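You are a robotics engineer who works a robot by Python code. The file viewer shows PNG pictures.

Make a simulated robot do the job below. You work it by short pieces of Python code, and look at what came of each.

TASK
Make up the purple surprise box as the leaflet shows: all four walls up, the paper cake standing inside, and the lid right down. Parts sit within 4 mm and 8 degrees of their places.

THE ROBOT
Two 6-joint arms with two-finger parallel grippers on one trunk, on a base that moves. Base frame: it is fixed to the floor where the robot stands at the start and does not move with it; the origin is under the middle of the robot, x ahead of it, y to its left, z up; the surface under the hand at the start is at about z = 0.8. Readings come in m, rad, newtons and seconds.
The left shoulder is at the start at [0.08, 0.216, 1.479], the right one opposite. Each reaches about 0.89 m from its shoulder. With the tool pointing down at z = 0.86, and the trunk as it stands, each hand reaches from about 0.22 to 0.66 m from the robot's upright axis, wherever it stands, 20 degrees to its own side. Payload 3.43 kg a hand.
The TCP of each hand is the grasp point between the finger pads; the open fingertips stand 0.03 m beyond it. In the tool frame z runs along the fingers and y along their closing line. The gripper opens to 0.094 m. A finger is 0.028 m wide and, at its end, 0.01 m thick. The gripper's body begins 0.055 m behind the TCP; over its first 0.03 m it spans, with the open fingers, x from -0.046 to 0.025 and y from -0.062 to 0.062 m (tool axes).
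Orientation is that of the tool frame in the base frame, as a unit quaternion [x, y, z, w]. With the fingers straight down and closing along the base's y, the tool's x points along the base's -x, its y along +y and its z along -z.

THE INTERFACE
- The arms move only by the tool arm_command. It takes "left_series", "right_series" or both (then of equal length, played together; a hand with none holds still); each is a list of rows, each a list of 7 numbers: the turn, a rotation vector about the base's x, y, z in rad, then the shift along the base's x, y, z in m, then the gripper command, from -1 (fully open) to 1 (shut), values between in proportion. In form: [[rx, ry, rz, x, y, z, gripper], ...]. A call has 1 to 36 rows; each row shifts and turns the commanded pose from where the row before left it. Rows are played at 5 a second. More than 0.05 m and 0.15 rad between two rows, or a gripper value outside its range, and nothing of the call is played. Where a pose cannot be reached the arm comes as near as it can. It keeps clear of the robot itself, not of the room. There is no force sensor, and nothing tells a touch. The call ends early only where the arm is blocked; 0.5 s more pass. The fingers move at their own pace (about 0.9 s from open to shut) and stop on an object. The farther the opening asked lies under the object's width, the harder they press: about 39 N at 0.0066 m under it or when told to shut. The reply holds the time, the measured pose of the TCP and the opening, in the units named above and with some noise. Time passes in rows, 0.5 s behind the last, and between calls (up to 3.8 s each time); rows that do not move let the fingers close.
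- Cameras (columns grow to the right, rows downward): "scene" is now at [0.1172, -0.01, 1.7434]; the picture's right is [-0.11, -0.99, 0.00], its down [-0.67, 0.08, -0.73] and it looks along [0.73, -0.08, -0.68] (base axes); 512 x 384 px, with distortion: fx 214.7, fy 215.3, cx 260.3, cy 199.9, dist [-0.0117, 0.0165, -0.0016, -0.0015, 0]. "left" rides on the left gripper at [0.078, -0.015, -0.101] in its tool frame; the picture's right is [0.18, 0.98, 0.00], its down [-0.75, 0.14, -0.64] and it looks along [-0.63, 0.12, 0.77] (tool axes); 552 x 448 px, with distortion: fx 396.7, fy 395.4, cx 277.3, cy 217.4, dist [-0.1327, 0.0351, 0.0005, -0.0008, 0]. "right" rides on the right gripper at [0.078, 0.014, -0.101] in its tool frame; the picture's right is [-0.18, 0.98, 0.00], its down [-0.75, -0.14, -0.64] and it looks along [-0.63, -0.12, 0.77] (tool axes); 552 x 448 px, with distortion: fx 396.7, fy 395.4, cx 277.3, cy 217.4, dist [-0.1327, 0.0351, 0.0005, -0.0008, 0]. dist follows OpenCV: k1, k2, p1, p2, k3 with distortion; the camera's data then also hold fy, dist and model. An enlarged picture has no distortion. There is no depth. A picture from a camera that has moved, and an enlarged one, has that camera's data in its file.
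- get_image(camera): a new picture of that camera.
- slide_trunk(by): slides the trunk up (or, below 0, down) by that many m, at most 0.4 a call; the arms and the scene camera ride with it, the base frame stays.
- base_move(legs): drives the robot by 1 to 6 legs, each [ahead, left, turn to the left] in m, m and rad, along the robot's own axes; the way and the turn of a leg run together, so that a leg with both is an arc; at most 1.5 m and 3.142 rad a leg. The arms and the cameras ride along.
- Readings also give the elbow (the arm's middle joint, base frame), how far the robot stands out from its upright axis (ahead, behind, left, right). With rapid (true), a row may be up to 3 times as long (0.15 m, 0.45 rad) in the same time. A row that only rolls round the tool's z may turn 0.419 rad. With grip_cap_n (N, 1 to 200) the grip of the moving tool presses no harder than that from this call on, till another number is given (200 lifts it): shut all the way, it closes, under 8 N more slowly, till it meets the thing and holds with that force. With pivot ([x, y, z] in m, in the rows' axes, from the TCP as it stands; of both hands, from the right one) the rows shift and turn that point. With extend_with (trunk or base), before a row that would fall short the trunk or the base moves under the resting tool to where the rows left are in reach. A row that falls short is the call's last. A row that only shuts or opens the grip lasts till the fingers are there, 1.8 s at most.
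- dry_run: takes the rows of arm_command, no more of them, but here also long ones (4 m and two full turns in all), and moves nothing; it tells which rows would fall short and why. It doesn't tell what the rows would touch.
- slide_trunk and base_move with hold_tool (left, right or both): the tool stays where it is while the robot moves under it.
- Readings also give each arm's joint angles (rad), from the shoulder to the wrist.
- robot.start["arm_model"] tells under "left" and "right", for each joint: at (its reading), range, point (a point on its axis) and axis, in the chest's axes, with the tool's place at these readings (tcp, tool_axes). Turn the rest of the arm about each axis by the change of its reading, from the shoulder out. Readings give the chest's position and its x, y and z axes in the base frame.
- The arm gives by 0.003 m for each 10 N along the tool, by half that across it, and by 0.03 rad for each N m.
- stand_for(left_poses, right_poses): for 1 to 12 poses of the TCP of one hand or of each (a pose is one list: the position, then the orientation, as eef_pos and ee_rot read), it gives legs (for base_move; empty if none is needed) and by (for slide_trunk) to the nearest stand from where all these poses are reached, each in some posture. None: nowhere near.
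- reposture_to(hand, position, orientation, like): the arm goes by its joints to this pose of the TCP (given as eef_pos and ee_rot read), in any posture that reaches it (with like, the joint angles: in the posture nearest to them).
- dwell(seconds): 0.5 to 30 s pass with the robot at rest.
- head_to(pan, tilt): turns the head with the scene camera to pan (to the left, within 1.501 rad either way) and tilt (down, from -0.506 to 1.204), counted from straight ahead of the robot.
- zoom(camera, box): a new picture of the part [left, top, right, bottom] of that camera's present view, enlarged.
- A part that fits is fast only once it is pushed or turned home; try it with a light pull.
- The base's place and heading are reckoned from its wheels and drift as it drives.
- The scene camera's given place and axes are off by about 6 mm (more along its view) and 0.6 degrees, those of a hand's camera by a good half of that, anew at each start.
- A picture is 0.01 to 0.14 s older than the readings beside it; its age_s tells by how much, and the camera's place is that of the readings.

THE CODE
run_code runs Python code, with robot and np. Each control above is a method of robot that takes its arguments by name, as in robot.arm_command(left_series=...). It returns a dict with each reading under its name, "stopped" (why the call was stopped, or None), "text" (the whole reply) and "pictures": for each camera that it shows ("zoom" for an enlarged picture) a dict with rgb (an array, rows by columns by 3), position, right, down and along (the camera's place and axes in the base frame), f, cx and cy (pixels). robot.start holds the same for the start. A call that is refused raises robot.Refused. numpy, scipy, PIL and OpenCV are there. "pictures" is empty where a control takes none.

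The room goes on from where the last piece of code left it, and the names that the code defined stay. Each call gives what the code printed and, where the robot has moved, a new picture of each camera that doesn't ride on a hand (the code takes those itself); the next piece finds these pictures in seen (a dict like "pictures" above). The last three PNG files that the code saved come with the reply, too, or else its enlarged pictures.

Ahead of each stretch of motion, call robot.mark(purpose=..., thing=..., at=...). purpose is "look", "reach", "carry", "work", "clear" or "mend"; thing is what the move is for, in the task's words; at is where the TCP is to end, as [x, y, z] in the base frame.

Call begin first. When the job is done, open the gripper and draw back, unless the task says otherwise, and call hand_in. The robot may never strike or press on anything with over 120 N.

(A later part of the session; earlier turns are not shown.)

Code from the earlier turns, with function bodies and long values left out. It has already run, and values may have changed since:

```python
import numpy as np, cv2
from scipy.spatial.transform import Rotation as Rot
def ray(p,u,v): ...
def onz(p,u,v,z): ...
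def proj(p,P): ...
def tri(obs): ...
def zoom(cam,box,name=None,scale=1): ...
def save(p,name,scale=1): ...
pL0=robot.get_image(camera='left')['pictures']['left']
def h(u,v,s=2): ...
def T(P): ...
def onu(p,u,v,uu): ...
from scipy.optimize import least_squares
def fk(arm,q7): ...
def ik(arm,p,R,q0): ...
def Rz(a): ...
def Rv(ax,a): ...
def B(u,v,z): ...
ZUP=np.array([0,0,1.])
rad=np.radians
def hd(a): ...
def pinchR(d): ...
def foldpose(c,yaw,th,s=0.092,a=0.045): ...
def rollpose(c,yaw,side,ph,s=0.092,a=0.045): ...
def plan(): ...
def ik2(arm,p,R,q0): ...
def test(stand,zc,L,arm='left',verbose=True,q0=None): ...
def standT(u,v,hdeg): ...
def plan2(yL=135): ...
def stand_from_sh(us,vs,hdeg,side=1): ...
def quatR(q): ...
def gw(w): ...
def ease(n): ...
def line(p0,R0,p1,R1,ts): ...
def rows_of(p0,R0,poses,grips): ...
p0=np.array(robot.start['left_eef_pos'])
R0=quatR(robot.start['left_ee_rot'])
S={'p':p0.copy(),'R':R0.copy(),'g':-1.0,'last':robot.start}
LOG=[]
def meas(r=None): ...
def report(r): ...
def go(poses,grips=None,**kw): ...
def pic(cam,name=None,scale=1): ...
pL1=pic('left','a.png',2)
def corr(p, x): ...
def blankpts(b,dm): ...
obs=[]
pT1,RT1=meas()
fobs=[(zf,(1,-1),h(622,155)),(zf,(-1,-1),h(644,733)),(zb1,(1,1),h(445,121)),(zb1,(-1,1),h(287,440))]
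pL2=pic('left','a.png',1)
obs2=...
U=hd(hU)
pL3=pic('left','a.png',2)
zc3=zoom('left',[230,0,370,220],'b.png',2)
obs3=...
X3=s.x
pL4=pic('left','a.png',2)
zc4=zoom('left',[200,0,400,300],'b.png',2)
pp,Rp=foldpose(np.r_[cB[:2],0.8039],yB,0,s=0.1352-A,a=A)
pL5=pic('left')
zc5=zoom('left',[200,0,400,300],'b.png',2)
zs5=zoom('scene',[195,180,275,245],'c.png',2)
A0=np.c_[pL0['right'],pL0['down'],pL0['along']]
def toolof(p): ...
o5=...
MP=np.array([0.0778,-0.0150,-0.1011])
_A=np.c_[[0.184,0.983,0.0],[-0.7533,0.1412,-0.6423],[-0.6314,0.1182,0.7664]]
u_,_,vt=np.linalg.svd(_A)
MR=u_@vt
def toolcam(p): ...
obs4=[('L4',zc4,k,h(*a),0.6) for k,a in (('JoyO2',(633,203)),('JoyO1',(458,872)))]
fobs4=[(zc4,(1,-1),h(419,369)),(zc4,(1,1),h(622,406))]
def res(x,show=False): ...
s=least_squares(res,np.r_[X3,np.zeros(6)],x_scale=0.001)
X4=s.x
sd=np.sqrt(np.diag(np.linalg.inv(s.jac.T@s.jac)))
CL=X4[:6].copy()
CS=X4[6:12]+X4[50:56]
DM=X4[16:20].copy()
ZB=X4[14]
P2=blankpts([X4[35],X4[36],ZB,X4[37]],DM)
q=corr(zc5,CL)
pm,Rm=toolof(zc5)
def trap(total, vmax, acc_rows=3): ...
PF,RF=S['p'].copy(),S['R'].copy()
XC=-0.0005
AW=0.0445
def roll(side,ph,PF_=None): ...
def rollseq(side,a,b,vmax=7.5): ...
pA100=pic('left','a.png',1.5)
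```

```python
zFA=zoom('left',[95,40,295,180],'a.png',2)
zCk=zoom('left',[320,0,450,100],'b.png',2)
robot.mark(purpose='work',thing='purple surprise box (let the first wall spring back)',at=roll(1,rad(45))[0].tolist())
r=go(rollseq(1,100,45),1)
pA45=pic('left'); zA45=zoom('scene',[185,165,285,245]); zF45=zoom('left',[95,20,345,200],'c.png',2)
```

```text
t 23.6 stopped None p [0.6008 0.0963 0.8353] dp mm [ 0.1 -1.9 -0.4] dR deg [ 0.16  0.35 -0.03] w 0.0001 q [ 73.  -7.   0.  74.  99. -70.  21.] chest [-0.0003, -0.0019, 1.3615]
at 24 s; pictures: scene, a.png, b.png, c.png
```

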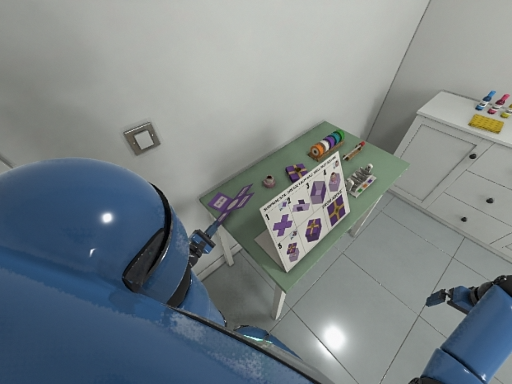

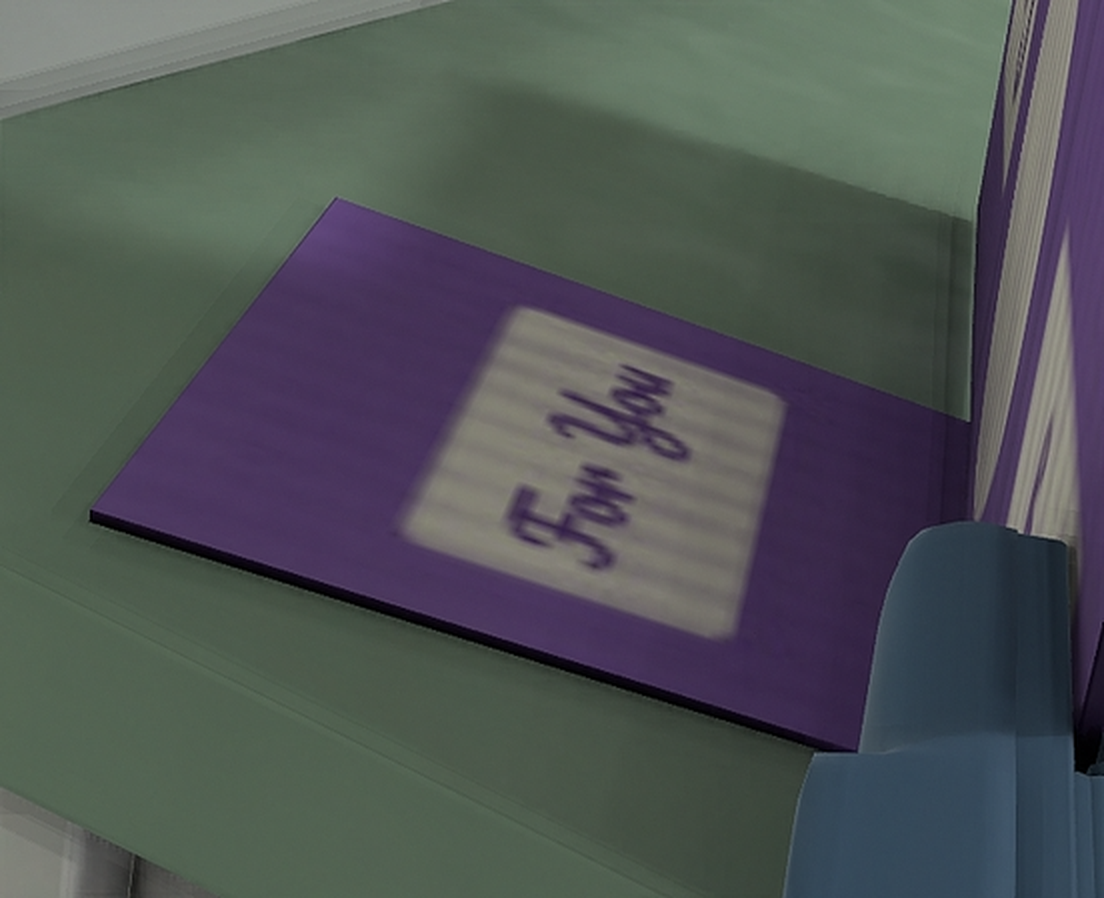

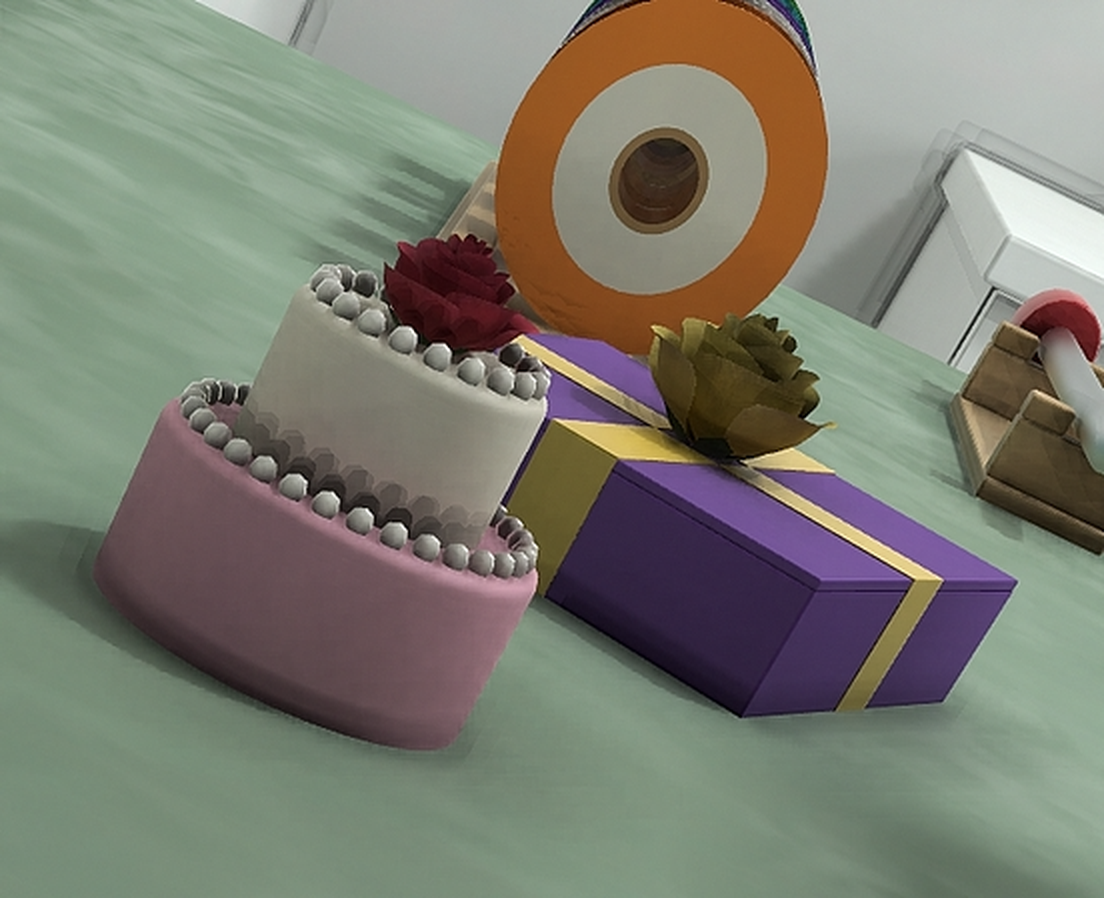

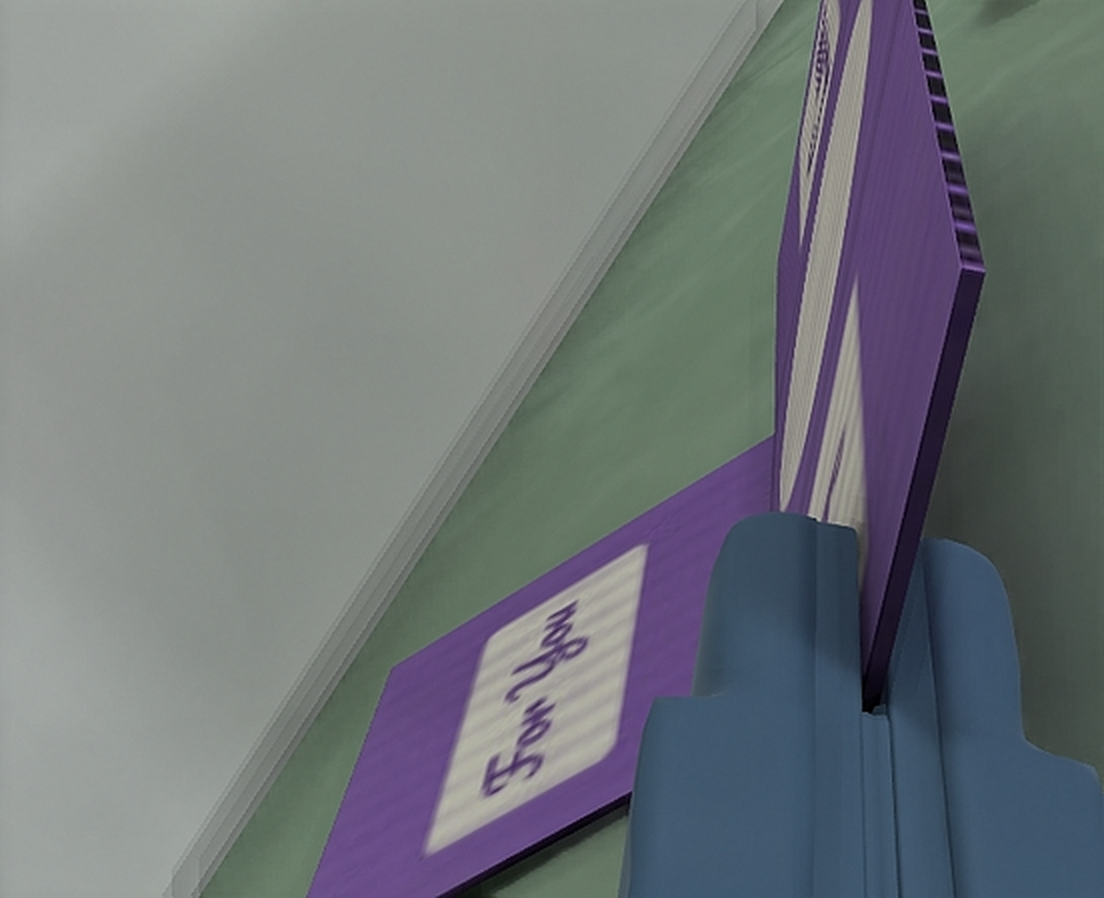

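```python
zF45b=zoom('left',[130,120,310,270],'a.png',2); save(zA45,'b.png',2); save(pA45,'c.png',1.5)
ZJ=0.0035; ZC=ZJ+0.1324; HW=0.0879; WW=0.0454
def wide_pts(side,th,xc=XC,zc=ZC,aw=AW,hw=HW,t=0.0007):
    # inner-face corners of a wide wall in the tool frame (side +1: For You)
    n=np.array([-side,0,0.]); up=np.array([0,-1.,0]); e=np.cos(th)*n+np.sin(th)*up; inn=-np.sin(th)*n+np.cos(th)*up
    hp=np.array([xc,0,zc])+aw*n; ez=np.array([0,0,1.])
    return {'O1':hp+hw*e+t*inn-WW*ez,'O2':hp+hw*e+t*inn+WW*ez,'H1':hp+t*inn-WW*ez,'H2':hp+t*inn+WW*ez}
def fit_wide(p,side,ob):
    q=corr(toolcam(p),CL)
    f=lambda x:np.concatenate([proj(q,wide_pts(side,x[0])[k])-np.array(h(*a)) for k,a in ob.items()])
    s=least_squares(f,[1.2]); return np.degrees(s.x[0]),s.fun
print(fit_wide(zFA,1,{'O1':(89,512),'O2':(336,198)}))
print(fit_wide(zF45,1,{'O2':(392,667)}))
q=corr(zFA,CL)
for a in ((89,512),(336,198)): print(onz(q,*h(*a),0.8021))
print(P2['FO1'],P2['FO2'],onz(corr(zF45,CL),*h(392,667),0.8021))
```

```text
(np.float64(99.48542644844487), array([-3.2223, -0.1848, -3.7631, -0.7226]))
(np.float64(47.36588845354903), array([-0.0989,  0.0887]))
[0.747  0.1314 0.8021]
[0.8181 0.0724 0.8021]
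[0.7469 0.134  0.8021] [0.8172 0.0764 0.8021] [0.8309 0.0739 0.8021]
at 24 s; pictures: a.png, b.png, c.png
```

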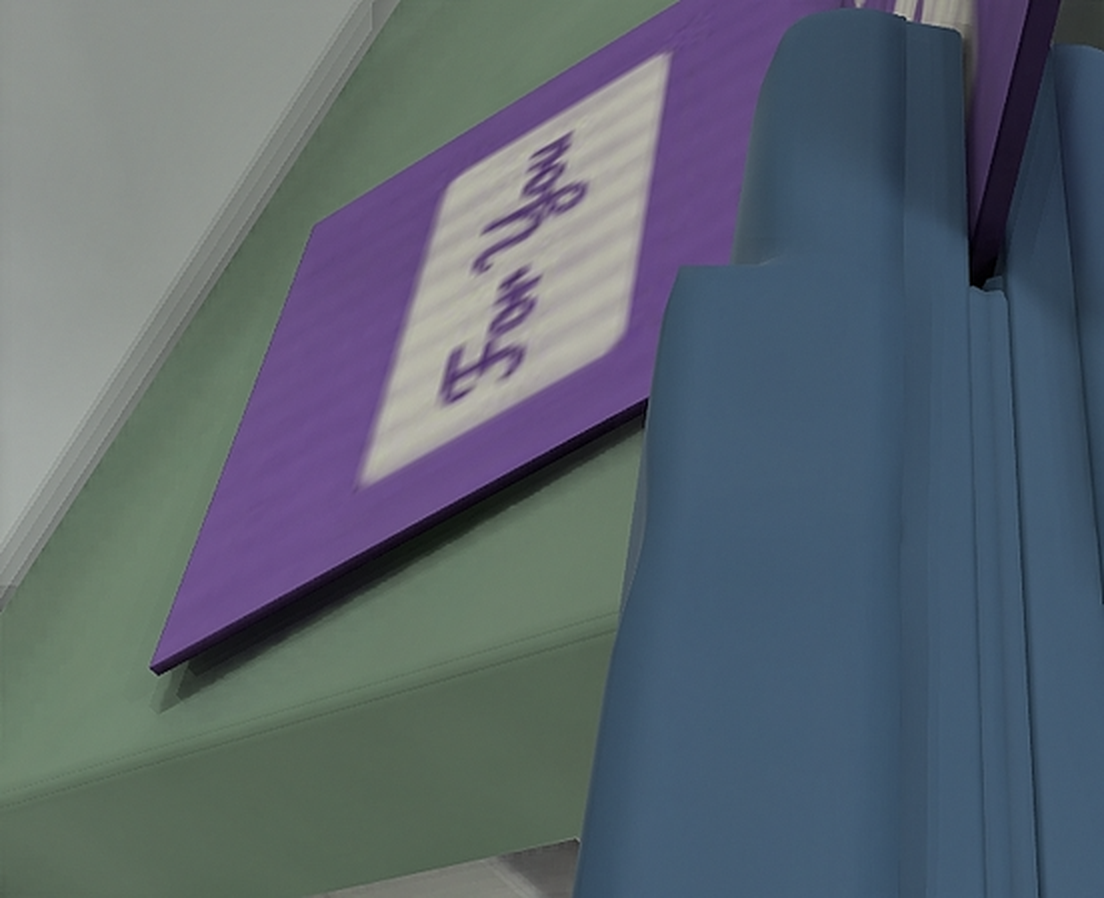

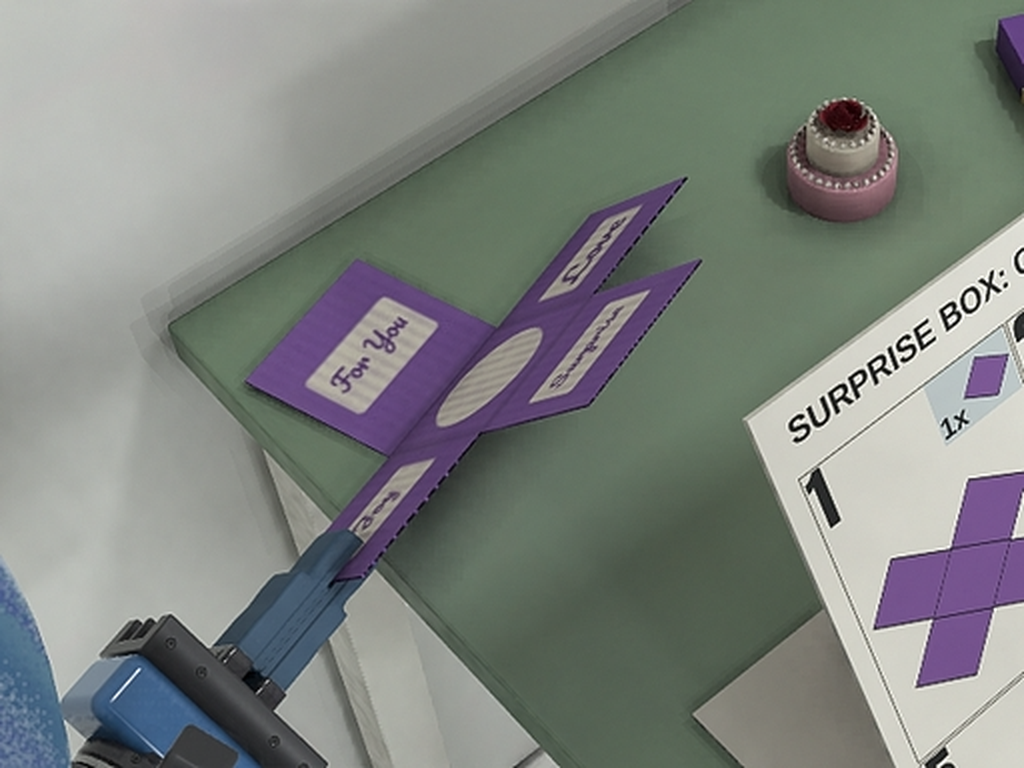

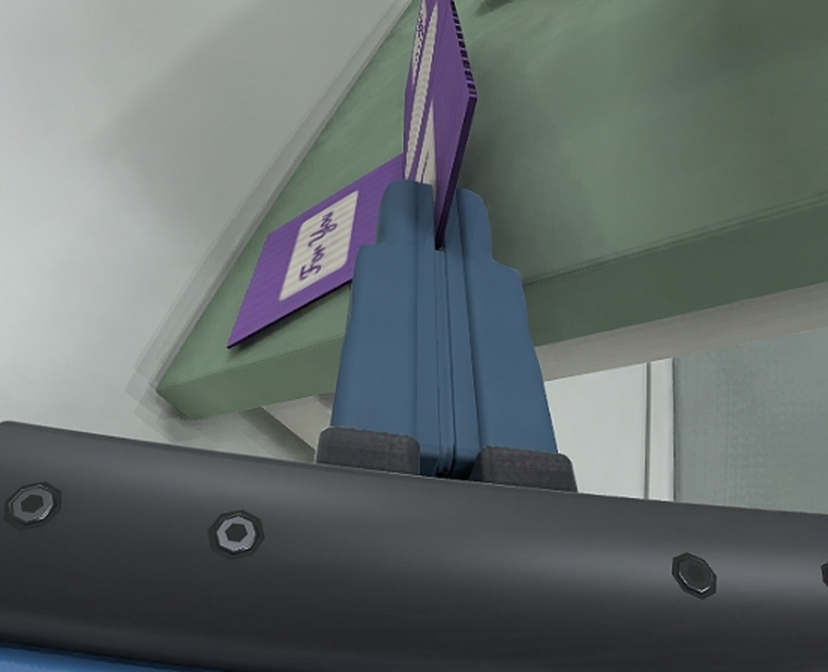

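```python
def model_tool(j,thF,thS,thL,xc=XC,zj=ZJ,t=0.0007):
    # all named top-face points in the tool frame; j = Joy crease angle (base turns about it)
    AN=0.0447; HN=0.1324-AN; WN=0.0438
    P={}
    for nm,side,th in (('F',1,thF),('S',-1,thS)):
        w=wide_pts(side,th,xc=0,zc=0,t=t)
        for k,v in w.items(): P[nm+k]=v
    up=np.array([0,-1.,0]); ez=np.array([0,0,1.]); ex=np.array([1.,0,0])
    e=np.cos(thL)*ez+np.sin(thL)*up; inn=-np.sin(thL)*ez+np.cos(thL)*up
    P['LO1']=AN*ez+HN*e+t*inn-WN*ex; P['LO2']=AN*ez+HN*e+t*inn+WN*ex
    for k,(a,b) in {'I_JF':(-1,-1),'I_SJ':(1,-1),'I_FL':(-1,1),'I_LS':(1,1)}.items(): P[k]=a*WN*ex+b*WW*ez+t*up
    Rj=Rv(ex,j); o=np.array([xc,0,zj+HN])
    P={k:o+Rj@(v+AN*ez) for k,v in P.items()}
    P['JoyO1']=np.array([xc-WN,-t,zj]); P['JoyO2']=np.array([xc+WN,-t,zj])
    return P
def fit_state(pL,sc_obs,h_obs,x0,free,show=True):
    pm,Rm=toolof(pL)
    def f(y):
        x=np.array(x0,float); x[free]=y[:len(free)]; z=y[len(free):]
        P=model_tool(*np.radians(x)); dR=Rot.from_rotvec(z[3:6]).as_matrix()
        P={k:dR@v+z[:3] for k,v in P.items()}; r=[]
        for p_,k,a in sc_obs: r+=list((proj(corr(p_,CS+np.r_[z[6:9],0,0,0]),pm+Rm@P[k])-h(*a))/0.8)
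        for p_,k,a in h_obs: r+=list((proj(corr(toolcam(p_),CL),P[k])-h(*a))/0.8)
        return np.r_[r,z[:3]/0.0007,z[3:6]/0.01,z[6:9]/0.003]
    s=least_squares(f,np.r_[np.array(x0,float)[free],np.zeros(9)],x_scale=np.r_[np.ones(len(free)),np.ones(9)*0.001])
    sd=np.sqrt(np.diag(np.linalg.inv(s.jac.T@s.jac)))
    if show: print('angles',s.x[:len(free)],'sd',sd[:len(free)],'grip shift',s.x[len(free):len(free)+3],'turn',np.degrees(s.x[len(free)+3:len(free)+6]),'cost',2*s.cost,'n',len(s.fun)-9)
    return s
s=fit_state(pA45,[(zA45,k,a) for k,a in {'FO1':(246,384),'FO2':(358,259),'SO2':(701,259),'SO1':(590,406),'LO2':(686,177),'LO1':(590,213),'I_FL':(497,330),'I_JF':(388,456),'I_SJ':(481,432),'I_LS':(594,294)}.items()],[(zF45b,'FO1',(149,666)),(zF45b,'FO2',(314,227)),(zF45,'JoyO2',(960,265)),(zF45,'I_FL',(775,434))],[0,47,0,0],[0,1,2,3])
print(s.fun.round(1))
```

```text
angles [ 0.3653 47.4902 -0.5354  1.1687] sd [0.3882 0.3864 0.5901 0.4951] grip shift [-0.0004 -0.0003  0.0013] turn [-0.1503 -0.1301 -0.2647] cost 21.744063274197924 n 28
[-0.7 -1.8 -0.7  0.3  1.1  0.5 -0.6 -0.7  0.  -0.9  0.1  0.8  0.7 -0.7
  1.3  0.8 -0.   0.3 -1.3  1.5 -0.4  1.   0.  -0.3  0.1 -0.1  0.4 -0.7
 -0.6 -0.5  1.8 -0.3 -0.2 -0.5 -0.6  0.1 -0.3]
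at 24 s; pictures: none, as the robot has not moved
```

```python
def sm(x,a,b): t=np.clip((x-a)/(b-a),0,1); return t*t*(3-2*t)
def rollS(side,deg,du): return roll(side,rad(deg),PF+du*U)
def seqS(side,a,b,du0,du1,vmax=7.5): return [rollS(side,a+(b-a)*t,du0+(du1-du0)*t) for t in trap(b-a,vmax)]
robot.mark(purpose='work',thing='purple surprise box (crease the first wall)',at=rollS(1,130,-0.04)[0].tolist())
r=go(seqS(1,45,130,0,-0.04),1)
pA130=pic('left','a.png',1.5); zFA2=zoom('left',[95,0,295,170],'b.png',2)
print(toolof(pA130)[0]-S['p'],np.degrees(Rot.from_matrix(toolof(pA130)[1]@S['R'].T).as_rotvec()))
robot.mark(purpose='work',thing='purple surprise box (let the first wall spring back)',at=rollS(1,55,-0.04)[0].tolist())
r=go(seqS(1,130,55,-0.04,-0.04),1)
pA55=pic('left'); zA55=zoom('scene',[185,165,285,245]); zF55=zoom('left',[95,60,305,230],'c.png',2)
```

```text
t 26.9 stopped None p [0.6055 0.1211 0.8358] dp mm [-0.2 -2.2 -2.6] dR deg [-0.28 -0.42  0.05] w 0.0001 q [ 77.  -5.   0.  71.  98. -74. 105.] chest [-0.0005, -0.0019, 1.3615]
[ 0.0007 -0.0018 -0.0007] [-0.3671 -0.3753  0.0533]
t 29.9 stopped None p [0.5707 0.0805 0.8395] dp mm [-0.3 -0.5 -1.3] dR deg [-0.04 -0.01 -0.16] w 0.0001 q [ 73. -13.   0.  80.  99. -70.  30.] chest [-0.0005, -0.002, 1.3615]
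at 30 s; pictures: scene, a.png, b.png, c.png
```

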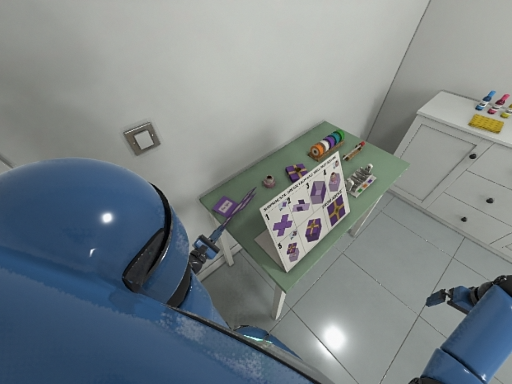

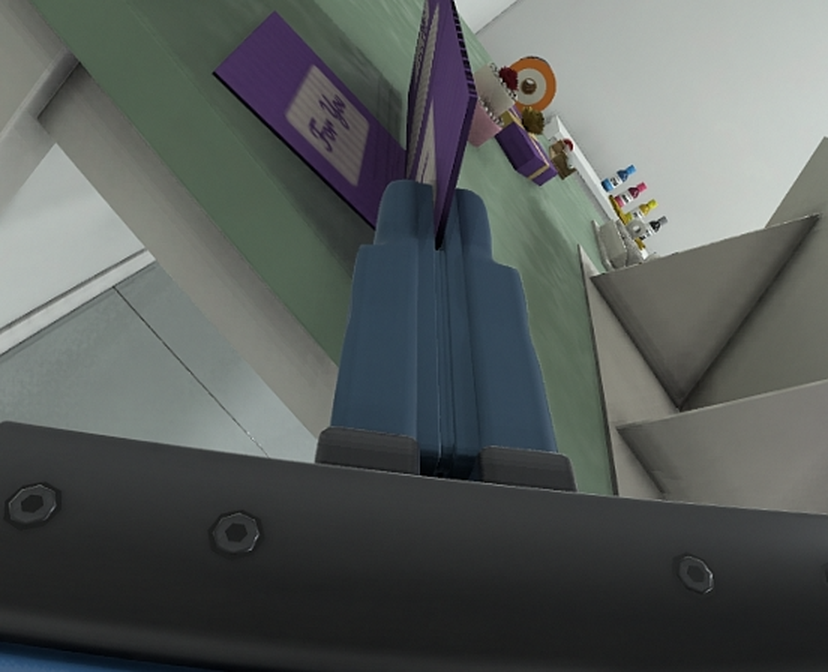

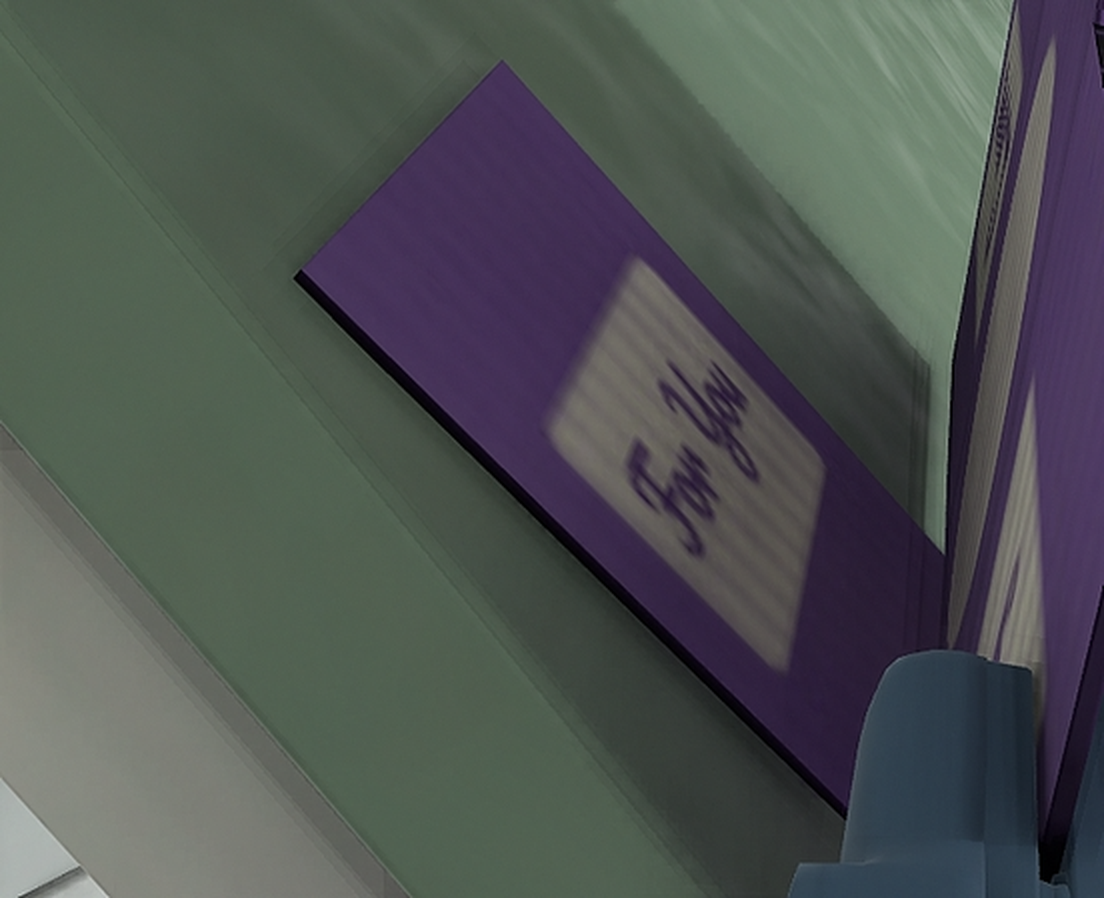

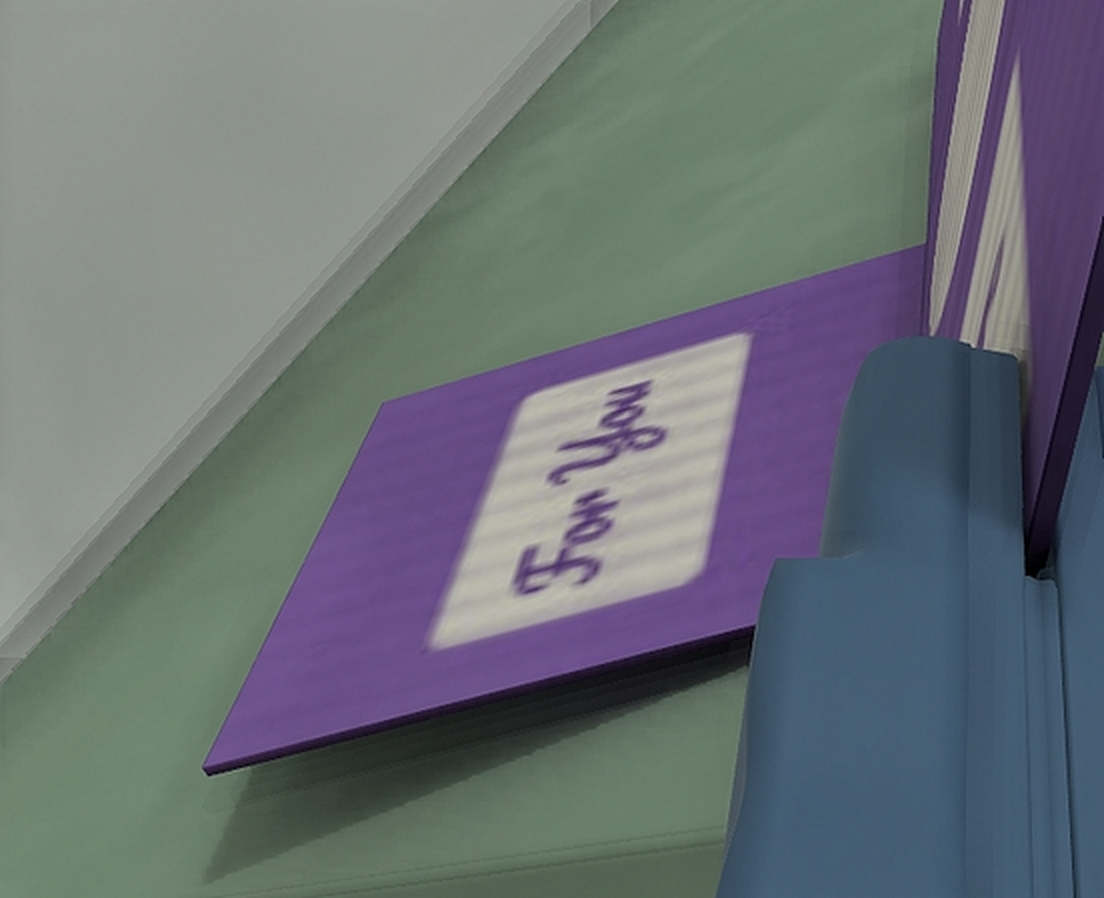

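```python
def fit_wide2(items,side=1):
    # several pictures, shared hinge geometry
    def f(x):
        r=[]
        for i,(p,ob) in enumerate(items):
            q=corr(toolcam(p),CL); W=wide_pts(side,x[4+i],xc=XC+x[0],zc=ZC+x[1],hw=HW+x[2])
            for k,a in ob.items(): r+=list(proj(q,W[k]+[0,x[3],0])-np.array(h(*a)))
        return np.r_[r,x[:4]/0.002]
    s=least_squares(f,np.r_[np.zeros(4),np.ones(len(items))*1.3],x_scale=0.01); return s.x[:4],np.degrees(s.x[4:]),s.fun.round(1)
itemsF=[(zFA,{'O1':(89,512),'O2':(336,198)}),(zF45b,{'O1':(149,666),'O2':(314,227)}),(zFA2,{'O1':(301,269),'O2':(503,60)}),(zF55,{'O1':(202,768),'O2':(383,403)})]
print(fit_wide2(itemsF))
```

```text
(array([-0.0008,  0.0008,  0.0001,  0.0006]), array([ 99.7584,  47.5755, 129.1857,  62.5936]), array([ 1.5,  0.1, -0.7, -0. , -0.1,  0.1,  1.5, -1.3,  0.9,  0.4, -1.6,
       -0.9, -0.5,  1.2, -2. ,  0.1, -0.4,  0.4,  0. ,  0.3]))
at 30 s; pictures: none, as the robot has not moved
```

```python
robot.mark(purpose='work',thing='purple surprise box (crease the first wall)',at=rollS(1,160,-0.07)[0].tolist())
r=go(seqS(1,55,160,-0.04,-0.07,8),1)
pA160=pic('left','a.png',1.5); zFA3=zoom('left',[150,0,310,160],'b.png',2); zA160=zoom('scene',[185,165,285,245])
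print(toolof(pA160)[0]-S['p'],np.degrees(Rot.from_matrix(toolof(pA160)[1]@S['R'].T).as_rotvec()))
robot.mark(purpose='work',thing='purple surprise box (let the first wall spring back)',at=rollS(1,70,-0.06)[0].tolist())
r=go(seqS(1,160,70,-0.07,-0.06,8),1)
pA70=pic('left'); zA70=zoom('scene',[185,165,285,245]); zF70=zoom('left',[85,40,305,220],'c.png',2)
```

```text
t 33.7 stopped None p [0.5868 0.1164 0.8221] dp mm [-2.3 -0.9  2.8] dR deg [-1.33 -2.24  0.63] w 0.0004 q [ 78.  -5.   0.  67. 101. -76. 130.] chest [-0.0016, -0.0017, 1.3596]
[-0.0004 -0.0006  0.0025] [-1.2747 -1.8035  0.4931]
t 37.2 stopped None p [0.5675 0.0858 0.8478] dp mm [6.6 7.6 1.6] dR deg [-13.04  10.54  -0.11] w 0.0001 q [ 75. -14.   0.  82.  98. -71.  64.] chest [-0.0001, -0.0009, 1.3608]
at 37 s; pictures: scene, a.png, b.png, c.png
```

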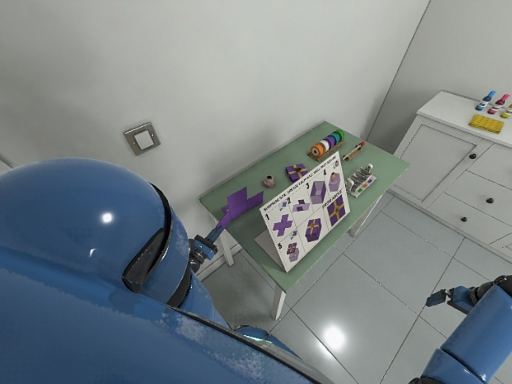

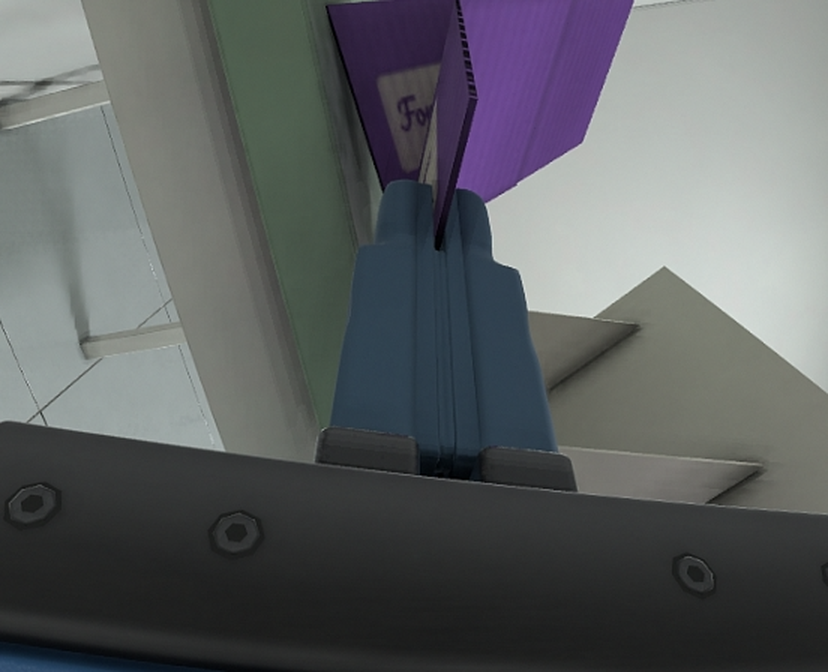

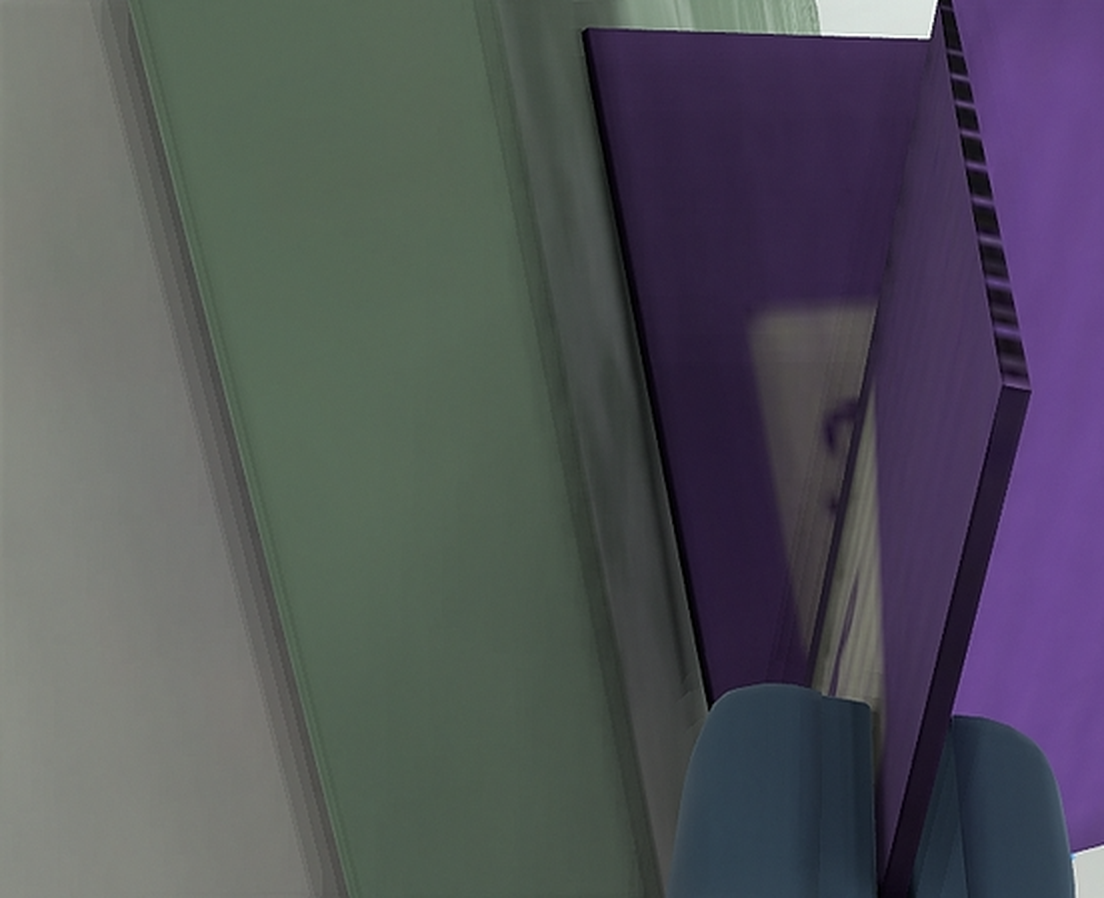

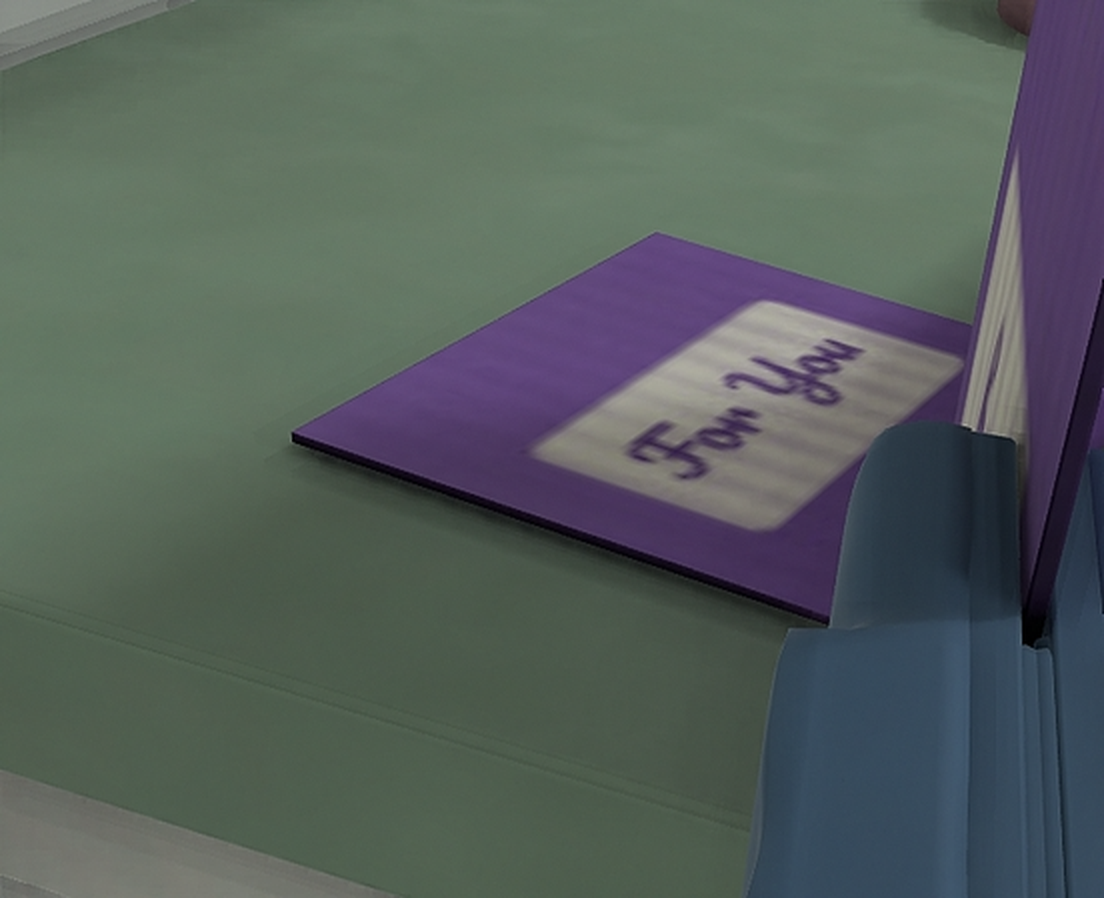

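```python
print(LOG[-2]); print(); print(LOG[-1])
save(zA160,'a.png',2); save(zA70,'b.png',2); pN=pic('left','c.png',1.5)
for p_ in (pA160,pA70,pN):
    a,b=toolof(p_); print(a,np.degrees(Rot.from_matrix(b@RF.T).as_rotvec()),np.degrees(Rot.from_matrix(b@RF.T).magnitude()))
```

```text
clock: 33.7
left_eef_pos: [0.5868, 0.1164, 0.8221]
left_ee_rot: [0.666, 0.184, 0.423, 0.586]
left_gripper_width: 0.0004
left_joint angles: [1.365, -0.091, 0.0, 1.168, 1.758, -1.326, 2.262]
left_elbow: [0.213, 0.1006, 0.9983]
right_eef_pos: [0.1488, -0.6238, 0.8914]
right_ee_rot: [0.379, 0.925, -0.001, -0.001]
right_gripper_width: 0.094
right_joint angles: [0.264, 0.37, 0.0, 1.508, 0.0, -1.878, -0.264]
right_elbow: [-0.0081, -0.3517, 1.0357]
left joints allow a turn about the tool's z of: [5.236, -0.698]
trunk travel left (down, up): [-0.692, 0.148]
robot x, y, heading: [-0.005, 0.0001, -0.778]
stands out: [0.589, 0.406, 0.586, 0.403]
chest position: [-0.0016, -0.0017, 1.3596]
chest axes: [[0.7137, -0.7004, 0.0007], [0.7004, 0.7137, 0.0006], [-0.0009, 0.0, 1.0]]
head pan, tilt: [0.62, 0.902]

clock: 37.2
left_eef_pos: [0.5675, 0.0858, 0.8478]
left_ee_rot: [0.658, -0.257, 0.673, 0.22]
left_gripper_width: 0.0001
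left_joint angles: [1.306, -0.236, 0.0, 1.428, 1.709, -1.246, 1.11]
left_elbow: [0.1673, 0.0714, 0.9971]
left hand out of reach, approached as far as the arm can: row 12 (row 12: the arm would meet the robot's body; short by 0.004 m and 0.087 rad)
right_eef_pos: [0.1491, -0.6239, 0.8911]
right_ee_rot: [0.377, 0.926, 0.0, 0.0]
right_gripper_width: 0.094
right_joint angles: [0.264, 0.37, 0.0, 1.508, 0.0, -1.878, -0.264]
right_elbow: [-0.0081, -0.3517, 1.0357]
left joints allow a turn about the tool's z of: [4.014, -1.745]
trunk travel left (down, up): [-0.692, 0.148]
robot x, y, heading: [-0.0049, 0.0001, -0.776]
stands out: [0.59, 0.406, 0.502, 0.403]
chest position: [-0.0001, -0.0009, 1.3608]
chest axes: [[0.7139, -0.7002, -0.0001], [0.7002, 0.7139, 0.0], [0.0001, -0.0001, 1.0]]
head pan, tilt: [0.62, 0.902]
[0.5887 0.1167 0.8218] [-124.3621  100.38     -2.9521] 159.84613339828283
[0.5674 0.0867 0.8483] [-67.006   54.8812  -0.1802] 86.61276640378145
[0.5674 0.0867 0.8483] [-67.006   54.8812  -0.1802] 86.61276640378145
at 37 s; pictures: a.png, b.png, c.png
```

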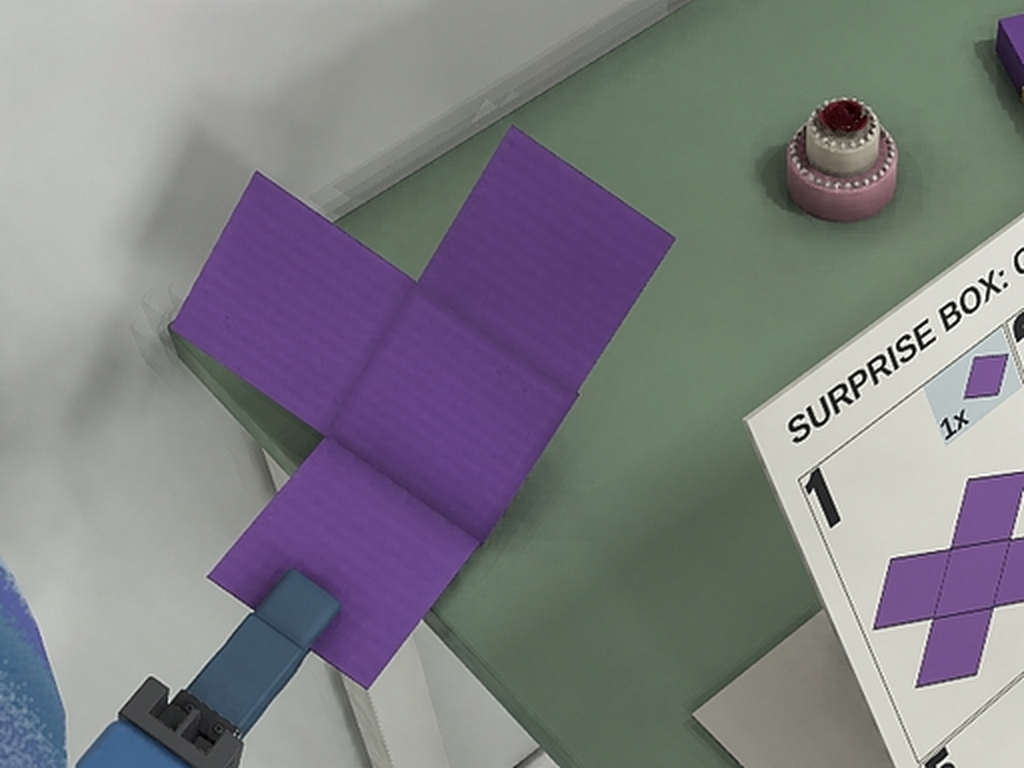

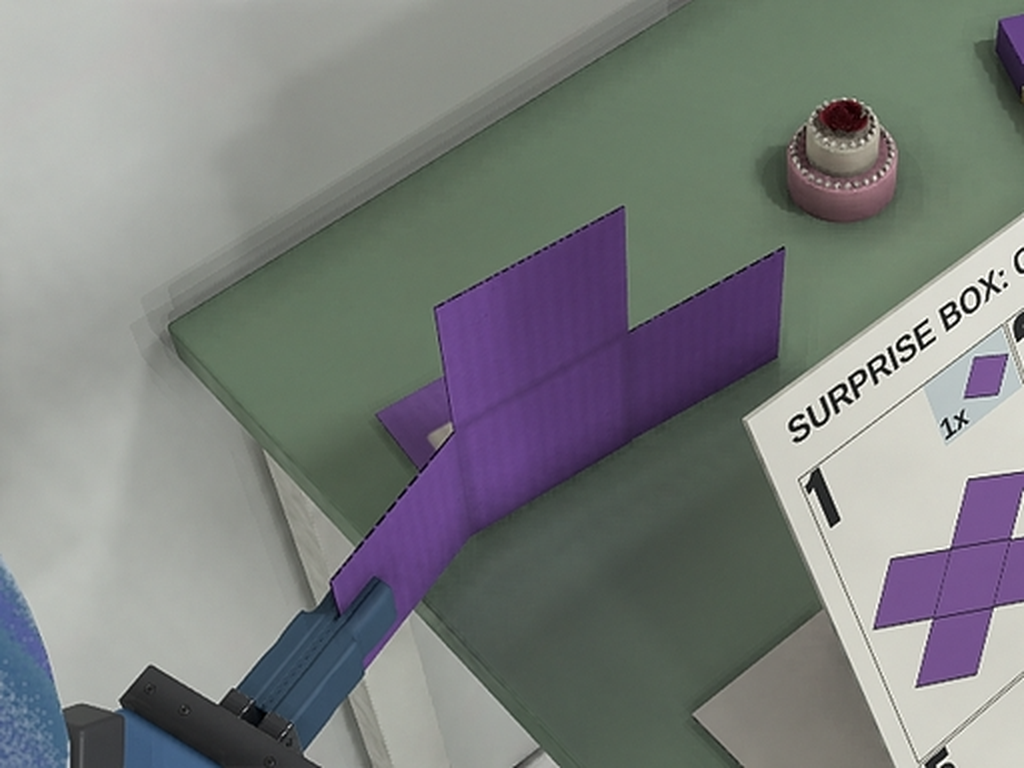

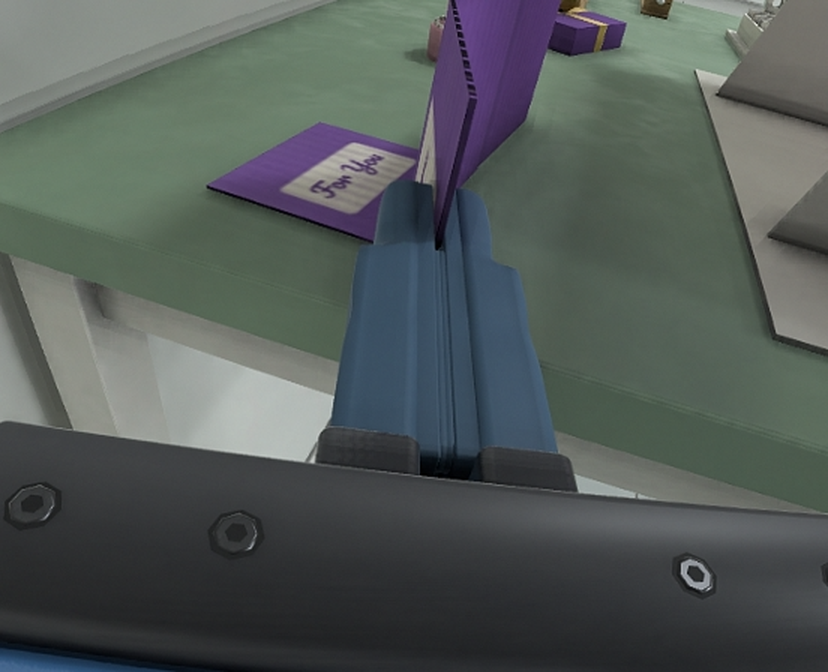

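```python
s=fit_state(pA160,[(zA160,k,a) for k,a in {'SO2':(257,171),'SO1':(173,328),'LO2':(513,125),'LO1':(676,239),'I_FL':(578,391),'I_JF':(483,543),'I_SJ':(326,437),'I_LS':(419,281),'JoyO2':(207,577),'JoyO1':(367,690)}.items()],[(zFA3,'FO1',(592,29)),(zFA3,'JoyO2',(1002,387))],[-25,145,0,0],[0,1,2,3]); print(s.fun.round(1))
s=fit_state(pA70,[(zA70,k,a) for k,a in {'SO2':(624,206),'SO1':(435,308),'LO2':(784,247),'LO1':(778,357),'I_SJ':(454,430),'I_LS':(629,331),'JoyO2':(331,580),'FO1':(375,414)}.items()],[(zF70,'FO1',(291,432)),(zF70,'FO2',(657,232))],[-20,87,0,0],[0,1,2,3]); print(s.fun.round(1))
x=s.x; pm,Rm=toolof(pA70); P=model_tool(*np.radians(x[:4])); dR=Rot.from_rotvec(x[7:10]).as_matrix()
for k in ('FO1','FO2','FH1','FH2','LO1','JoyO1'): print(k,pm+Rm@(dR@P[k]+x[4:7]))
```

```text
angles [-50.898  150.2972  -0.4143  -0.7013] sd [0.8943 0.8157 0.8554 1.5683] grip shift [-0.0005 -0.0001 -0.    ] turn [ 0.5637 -0.4592 -0.4055] cost 14.169546683980515 n 24
[ 0.4 -0.5 -0.9 -0.5 -0.9 -0.4  0.6 -0.2  0.2  0.8 -1.  -0.1  0.8 -1.1
 -0.1  0.2 -0.1  0.7  0.7  0.9  0.   0.  -0.  -0.1 -0.8 -0.2 -0.   1.
 -0.8 -0.7 -0.7 -0.4 -1.6]
angles [-22.7922  87.215   -0.6375  -1.0668] sd [0.467  0.9271 0.6592 0.6032] grip shift [-0.      0.0002  0.0002] turn [-0.0119  0.3344 -0.3266] cost 5.441481254354215 n 20
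[ 0.5 -0.2  0.4 -0.6  0.4 -0.3 -0.3  0.1  0.  -0.1 -0.8  0.5 -0.8  0.7
  0.5 -0.2  0.   0.  -0.1 -0.  -0.1  0.4  0.2 -0.   0.6 -0.6 -0.7 -0.
 -0.7]
FO1 [0.7171 0.0717 0.8051]
FO2 [ 0.7594 -0.0087  0.8039]
FH1 [0.6393 0.0307 0.8048]
FH2 [ 0.6816 -0.0496  0.8036]
LO1 [ 0.7213 -0.1271  0.8024]
JoyO1 [0.5723 0.0864 0.8041]
at 37 s; pictures: none, as the robot has not moved
```

```python
S['p'],S['R']=toolof(pic('left'))
def rollL(deg,du,lift):
    p,R=rollS(1,deg,du); return p+lift*ZUP,R
ts=trap(86.6-0,8)
path=[]
for t in ts:
    ph_=86.6*(1-t); du=-0.062+0.062*sm(t,0,0.7); lift=0.069*np.cos(rad(ph_))+0.008*sm(t,0,0.3)
    path.append(rollL(ph_,du,lift))
print([np.round(p,3) for p,_ in path[:2]],S['p'])
d=robot.dry_run(left_series=rows_of(S['p'],S['R'],path,1)); print(d['text'])
```

```text
[array([0.567, 0.086, 0.854]), array([0.566, 0.084, 0.86 ])] [0.5674 0.0867 0.8483]
left hand would fall short: row 1, 2, 3, 4 (row 1: the arm would meet the robot's body; short by 0.007 m and 0.017 rad; another posture of the arm reaches the last pose; with extend_with the robot looks for a place from which the rows are in reach)
at 37 s; pictures: scene
```

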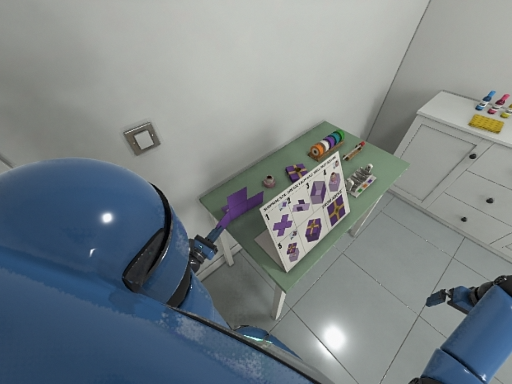

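```python
ts=np.r_[0.0,trap(86.6-0,8)]; n=len(ts)
path=[]
for i,t in enumerate(ts):
    ph_=86.6*(1-t); x_=(i+1)/n; du=-0.062+0.102*(1-(1-min(1,x_/0.8))**2); lift=0.069*(np.cos(rad(ph_))-0.05)+0.012*sm(x_,0,0.3)
    path.append(rollL(ph_,du,lift))
d=robot.dry_run(left_series=rows_of(S['p'],S['R'],path,1)); print(d['text'])
_=test((0,0,-0.776),1.361,[(str(i),*x) for i,x in enumerate(path)],q0=S['last']['left_joint angles'])
if 'every row' in d['text']:
    robot.mark(purpose='mend',thing='purple surprise box (lift it clear and level it)',at=path[-1][0].tolist())
    r=go(path,1); print([l for l in r['text'].split('\n') if 'reach' in l])
    pM=pic('left','a.png',1.5); zM=zoom('scene',[185,155,285,235],'b.png',2)
```

```text
every row is in reach
0         [ 75. -11.  80.  97. -71.  65.] err 0.0000 mg 32 elb [-0.56  0.26  1.  ] wr [-0.28  0.25  0.85]
1         [ 75.  -9.  80.  97. -71.  64.] err 0.0000 mg 32 elb [-0.55  0.26  1.  ] wr [-0.27  0.25  0.86]
2         [ 75.  -8.  80.  96. -71.  62.] err 0.0000 mg 32 elb [-0.55  0.26  1.  ] wr [-0.26  0.25  0.86]
3         [ 75.  -8.  82.  96. -71.  58.] err 0.0000 mg 32 elb [-0.54  0.26  1.  ] wr [-0.25  0.25  0.87]
4         [ 75.  -8.  83.  95. -70.  51.] err 0.0000 mg 32 elb [-0.54  0.26  1.  ] wr [-0.24  0.24  0.88]
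5         [ 74.  -7.  84.  95. -70.  45.] err 0.0000 mg 33 elb [-0.54  0.26  1.  ] wr [-0.24  0.24  0.89]
6         [ 74.  -7.  84.  95. -70.  38.] err 0.0000 mg 33 elb [-0.54  0.26  1.  ] wr [-0.24  0.24  0.89]
7         [ 74.  -7.  85.  95. -69.  30.] err 0.0000 mg 33 elb [-0.54  0.26  1.  ] wr [-0.23  0.24  0.89]
8         [ 74.  -7.  85.  95. -69.  23.] err 0.0000 mg 33 elb [-0.54  0.26  1.  ] wr [-0.23  0.24  0.89]
9         [ 73.  -7.  85.  95. -69.  15.] err 0.0000 mg 34 elb [-0.54  0.26  1.  ] wr [-0.23  0.24  0.89]
10        [ 73.  -7.  84.  95. -69.   6.] err 0.0000 mg 34 elb [-0.53  0.26  1.  ] wr [-0.23  0.24  0.89]
11        [ 73.  -7.  83.  95. -69.  -2.] err 0.0000 mg 34 elb [-0.53  0.26  1.  ] wr [-0.23  0.24  0.89]
12        [ 73.  -6.  83.  95. -69. -10.] err 0.0000 mg 34 elb [-0.53  0.26  1.  ] wr [-0.23  0.24  0.89]
13        [ 73.  -6.  82.  96. -69. -14.] err 0.0000 mg 34 elb [-0.53  0.26  1.  ] wr [-0.24  0.24  0.88]
14        [ 73.  -6.  82.  96. -69. -16.] err 0.0000 mg 34 elb [-0.53  0.26  1.  ] wr [-0.24  0.24  0.88]
t 40.5 stopped None p [0.6273 0.1092 0.8806] dp mm [ 1.4 -0.7 -0.8] dR deg [ 0.18 -0.    0.02] w 0.0001 q [ 73.  -6.   0.  82.  96. -68. -15.] chest [-0.0, -0.0008, 1.3608]
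[]
at 40 s; pictures: scene, a.png, b.png
```

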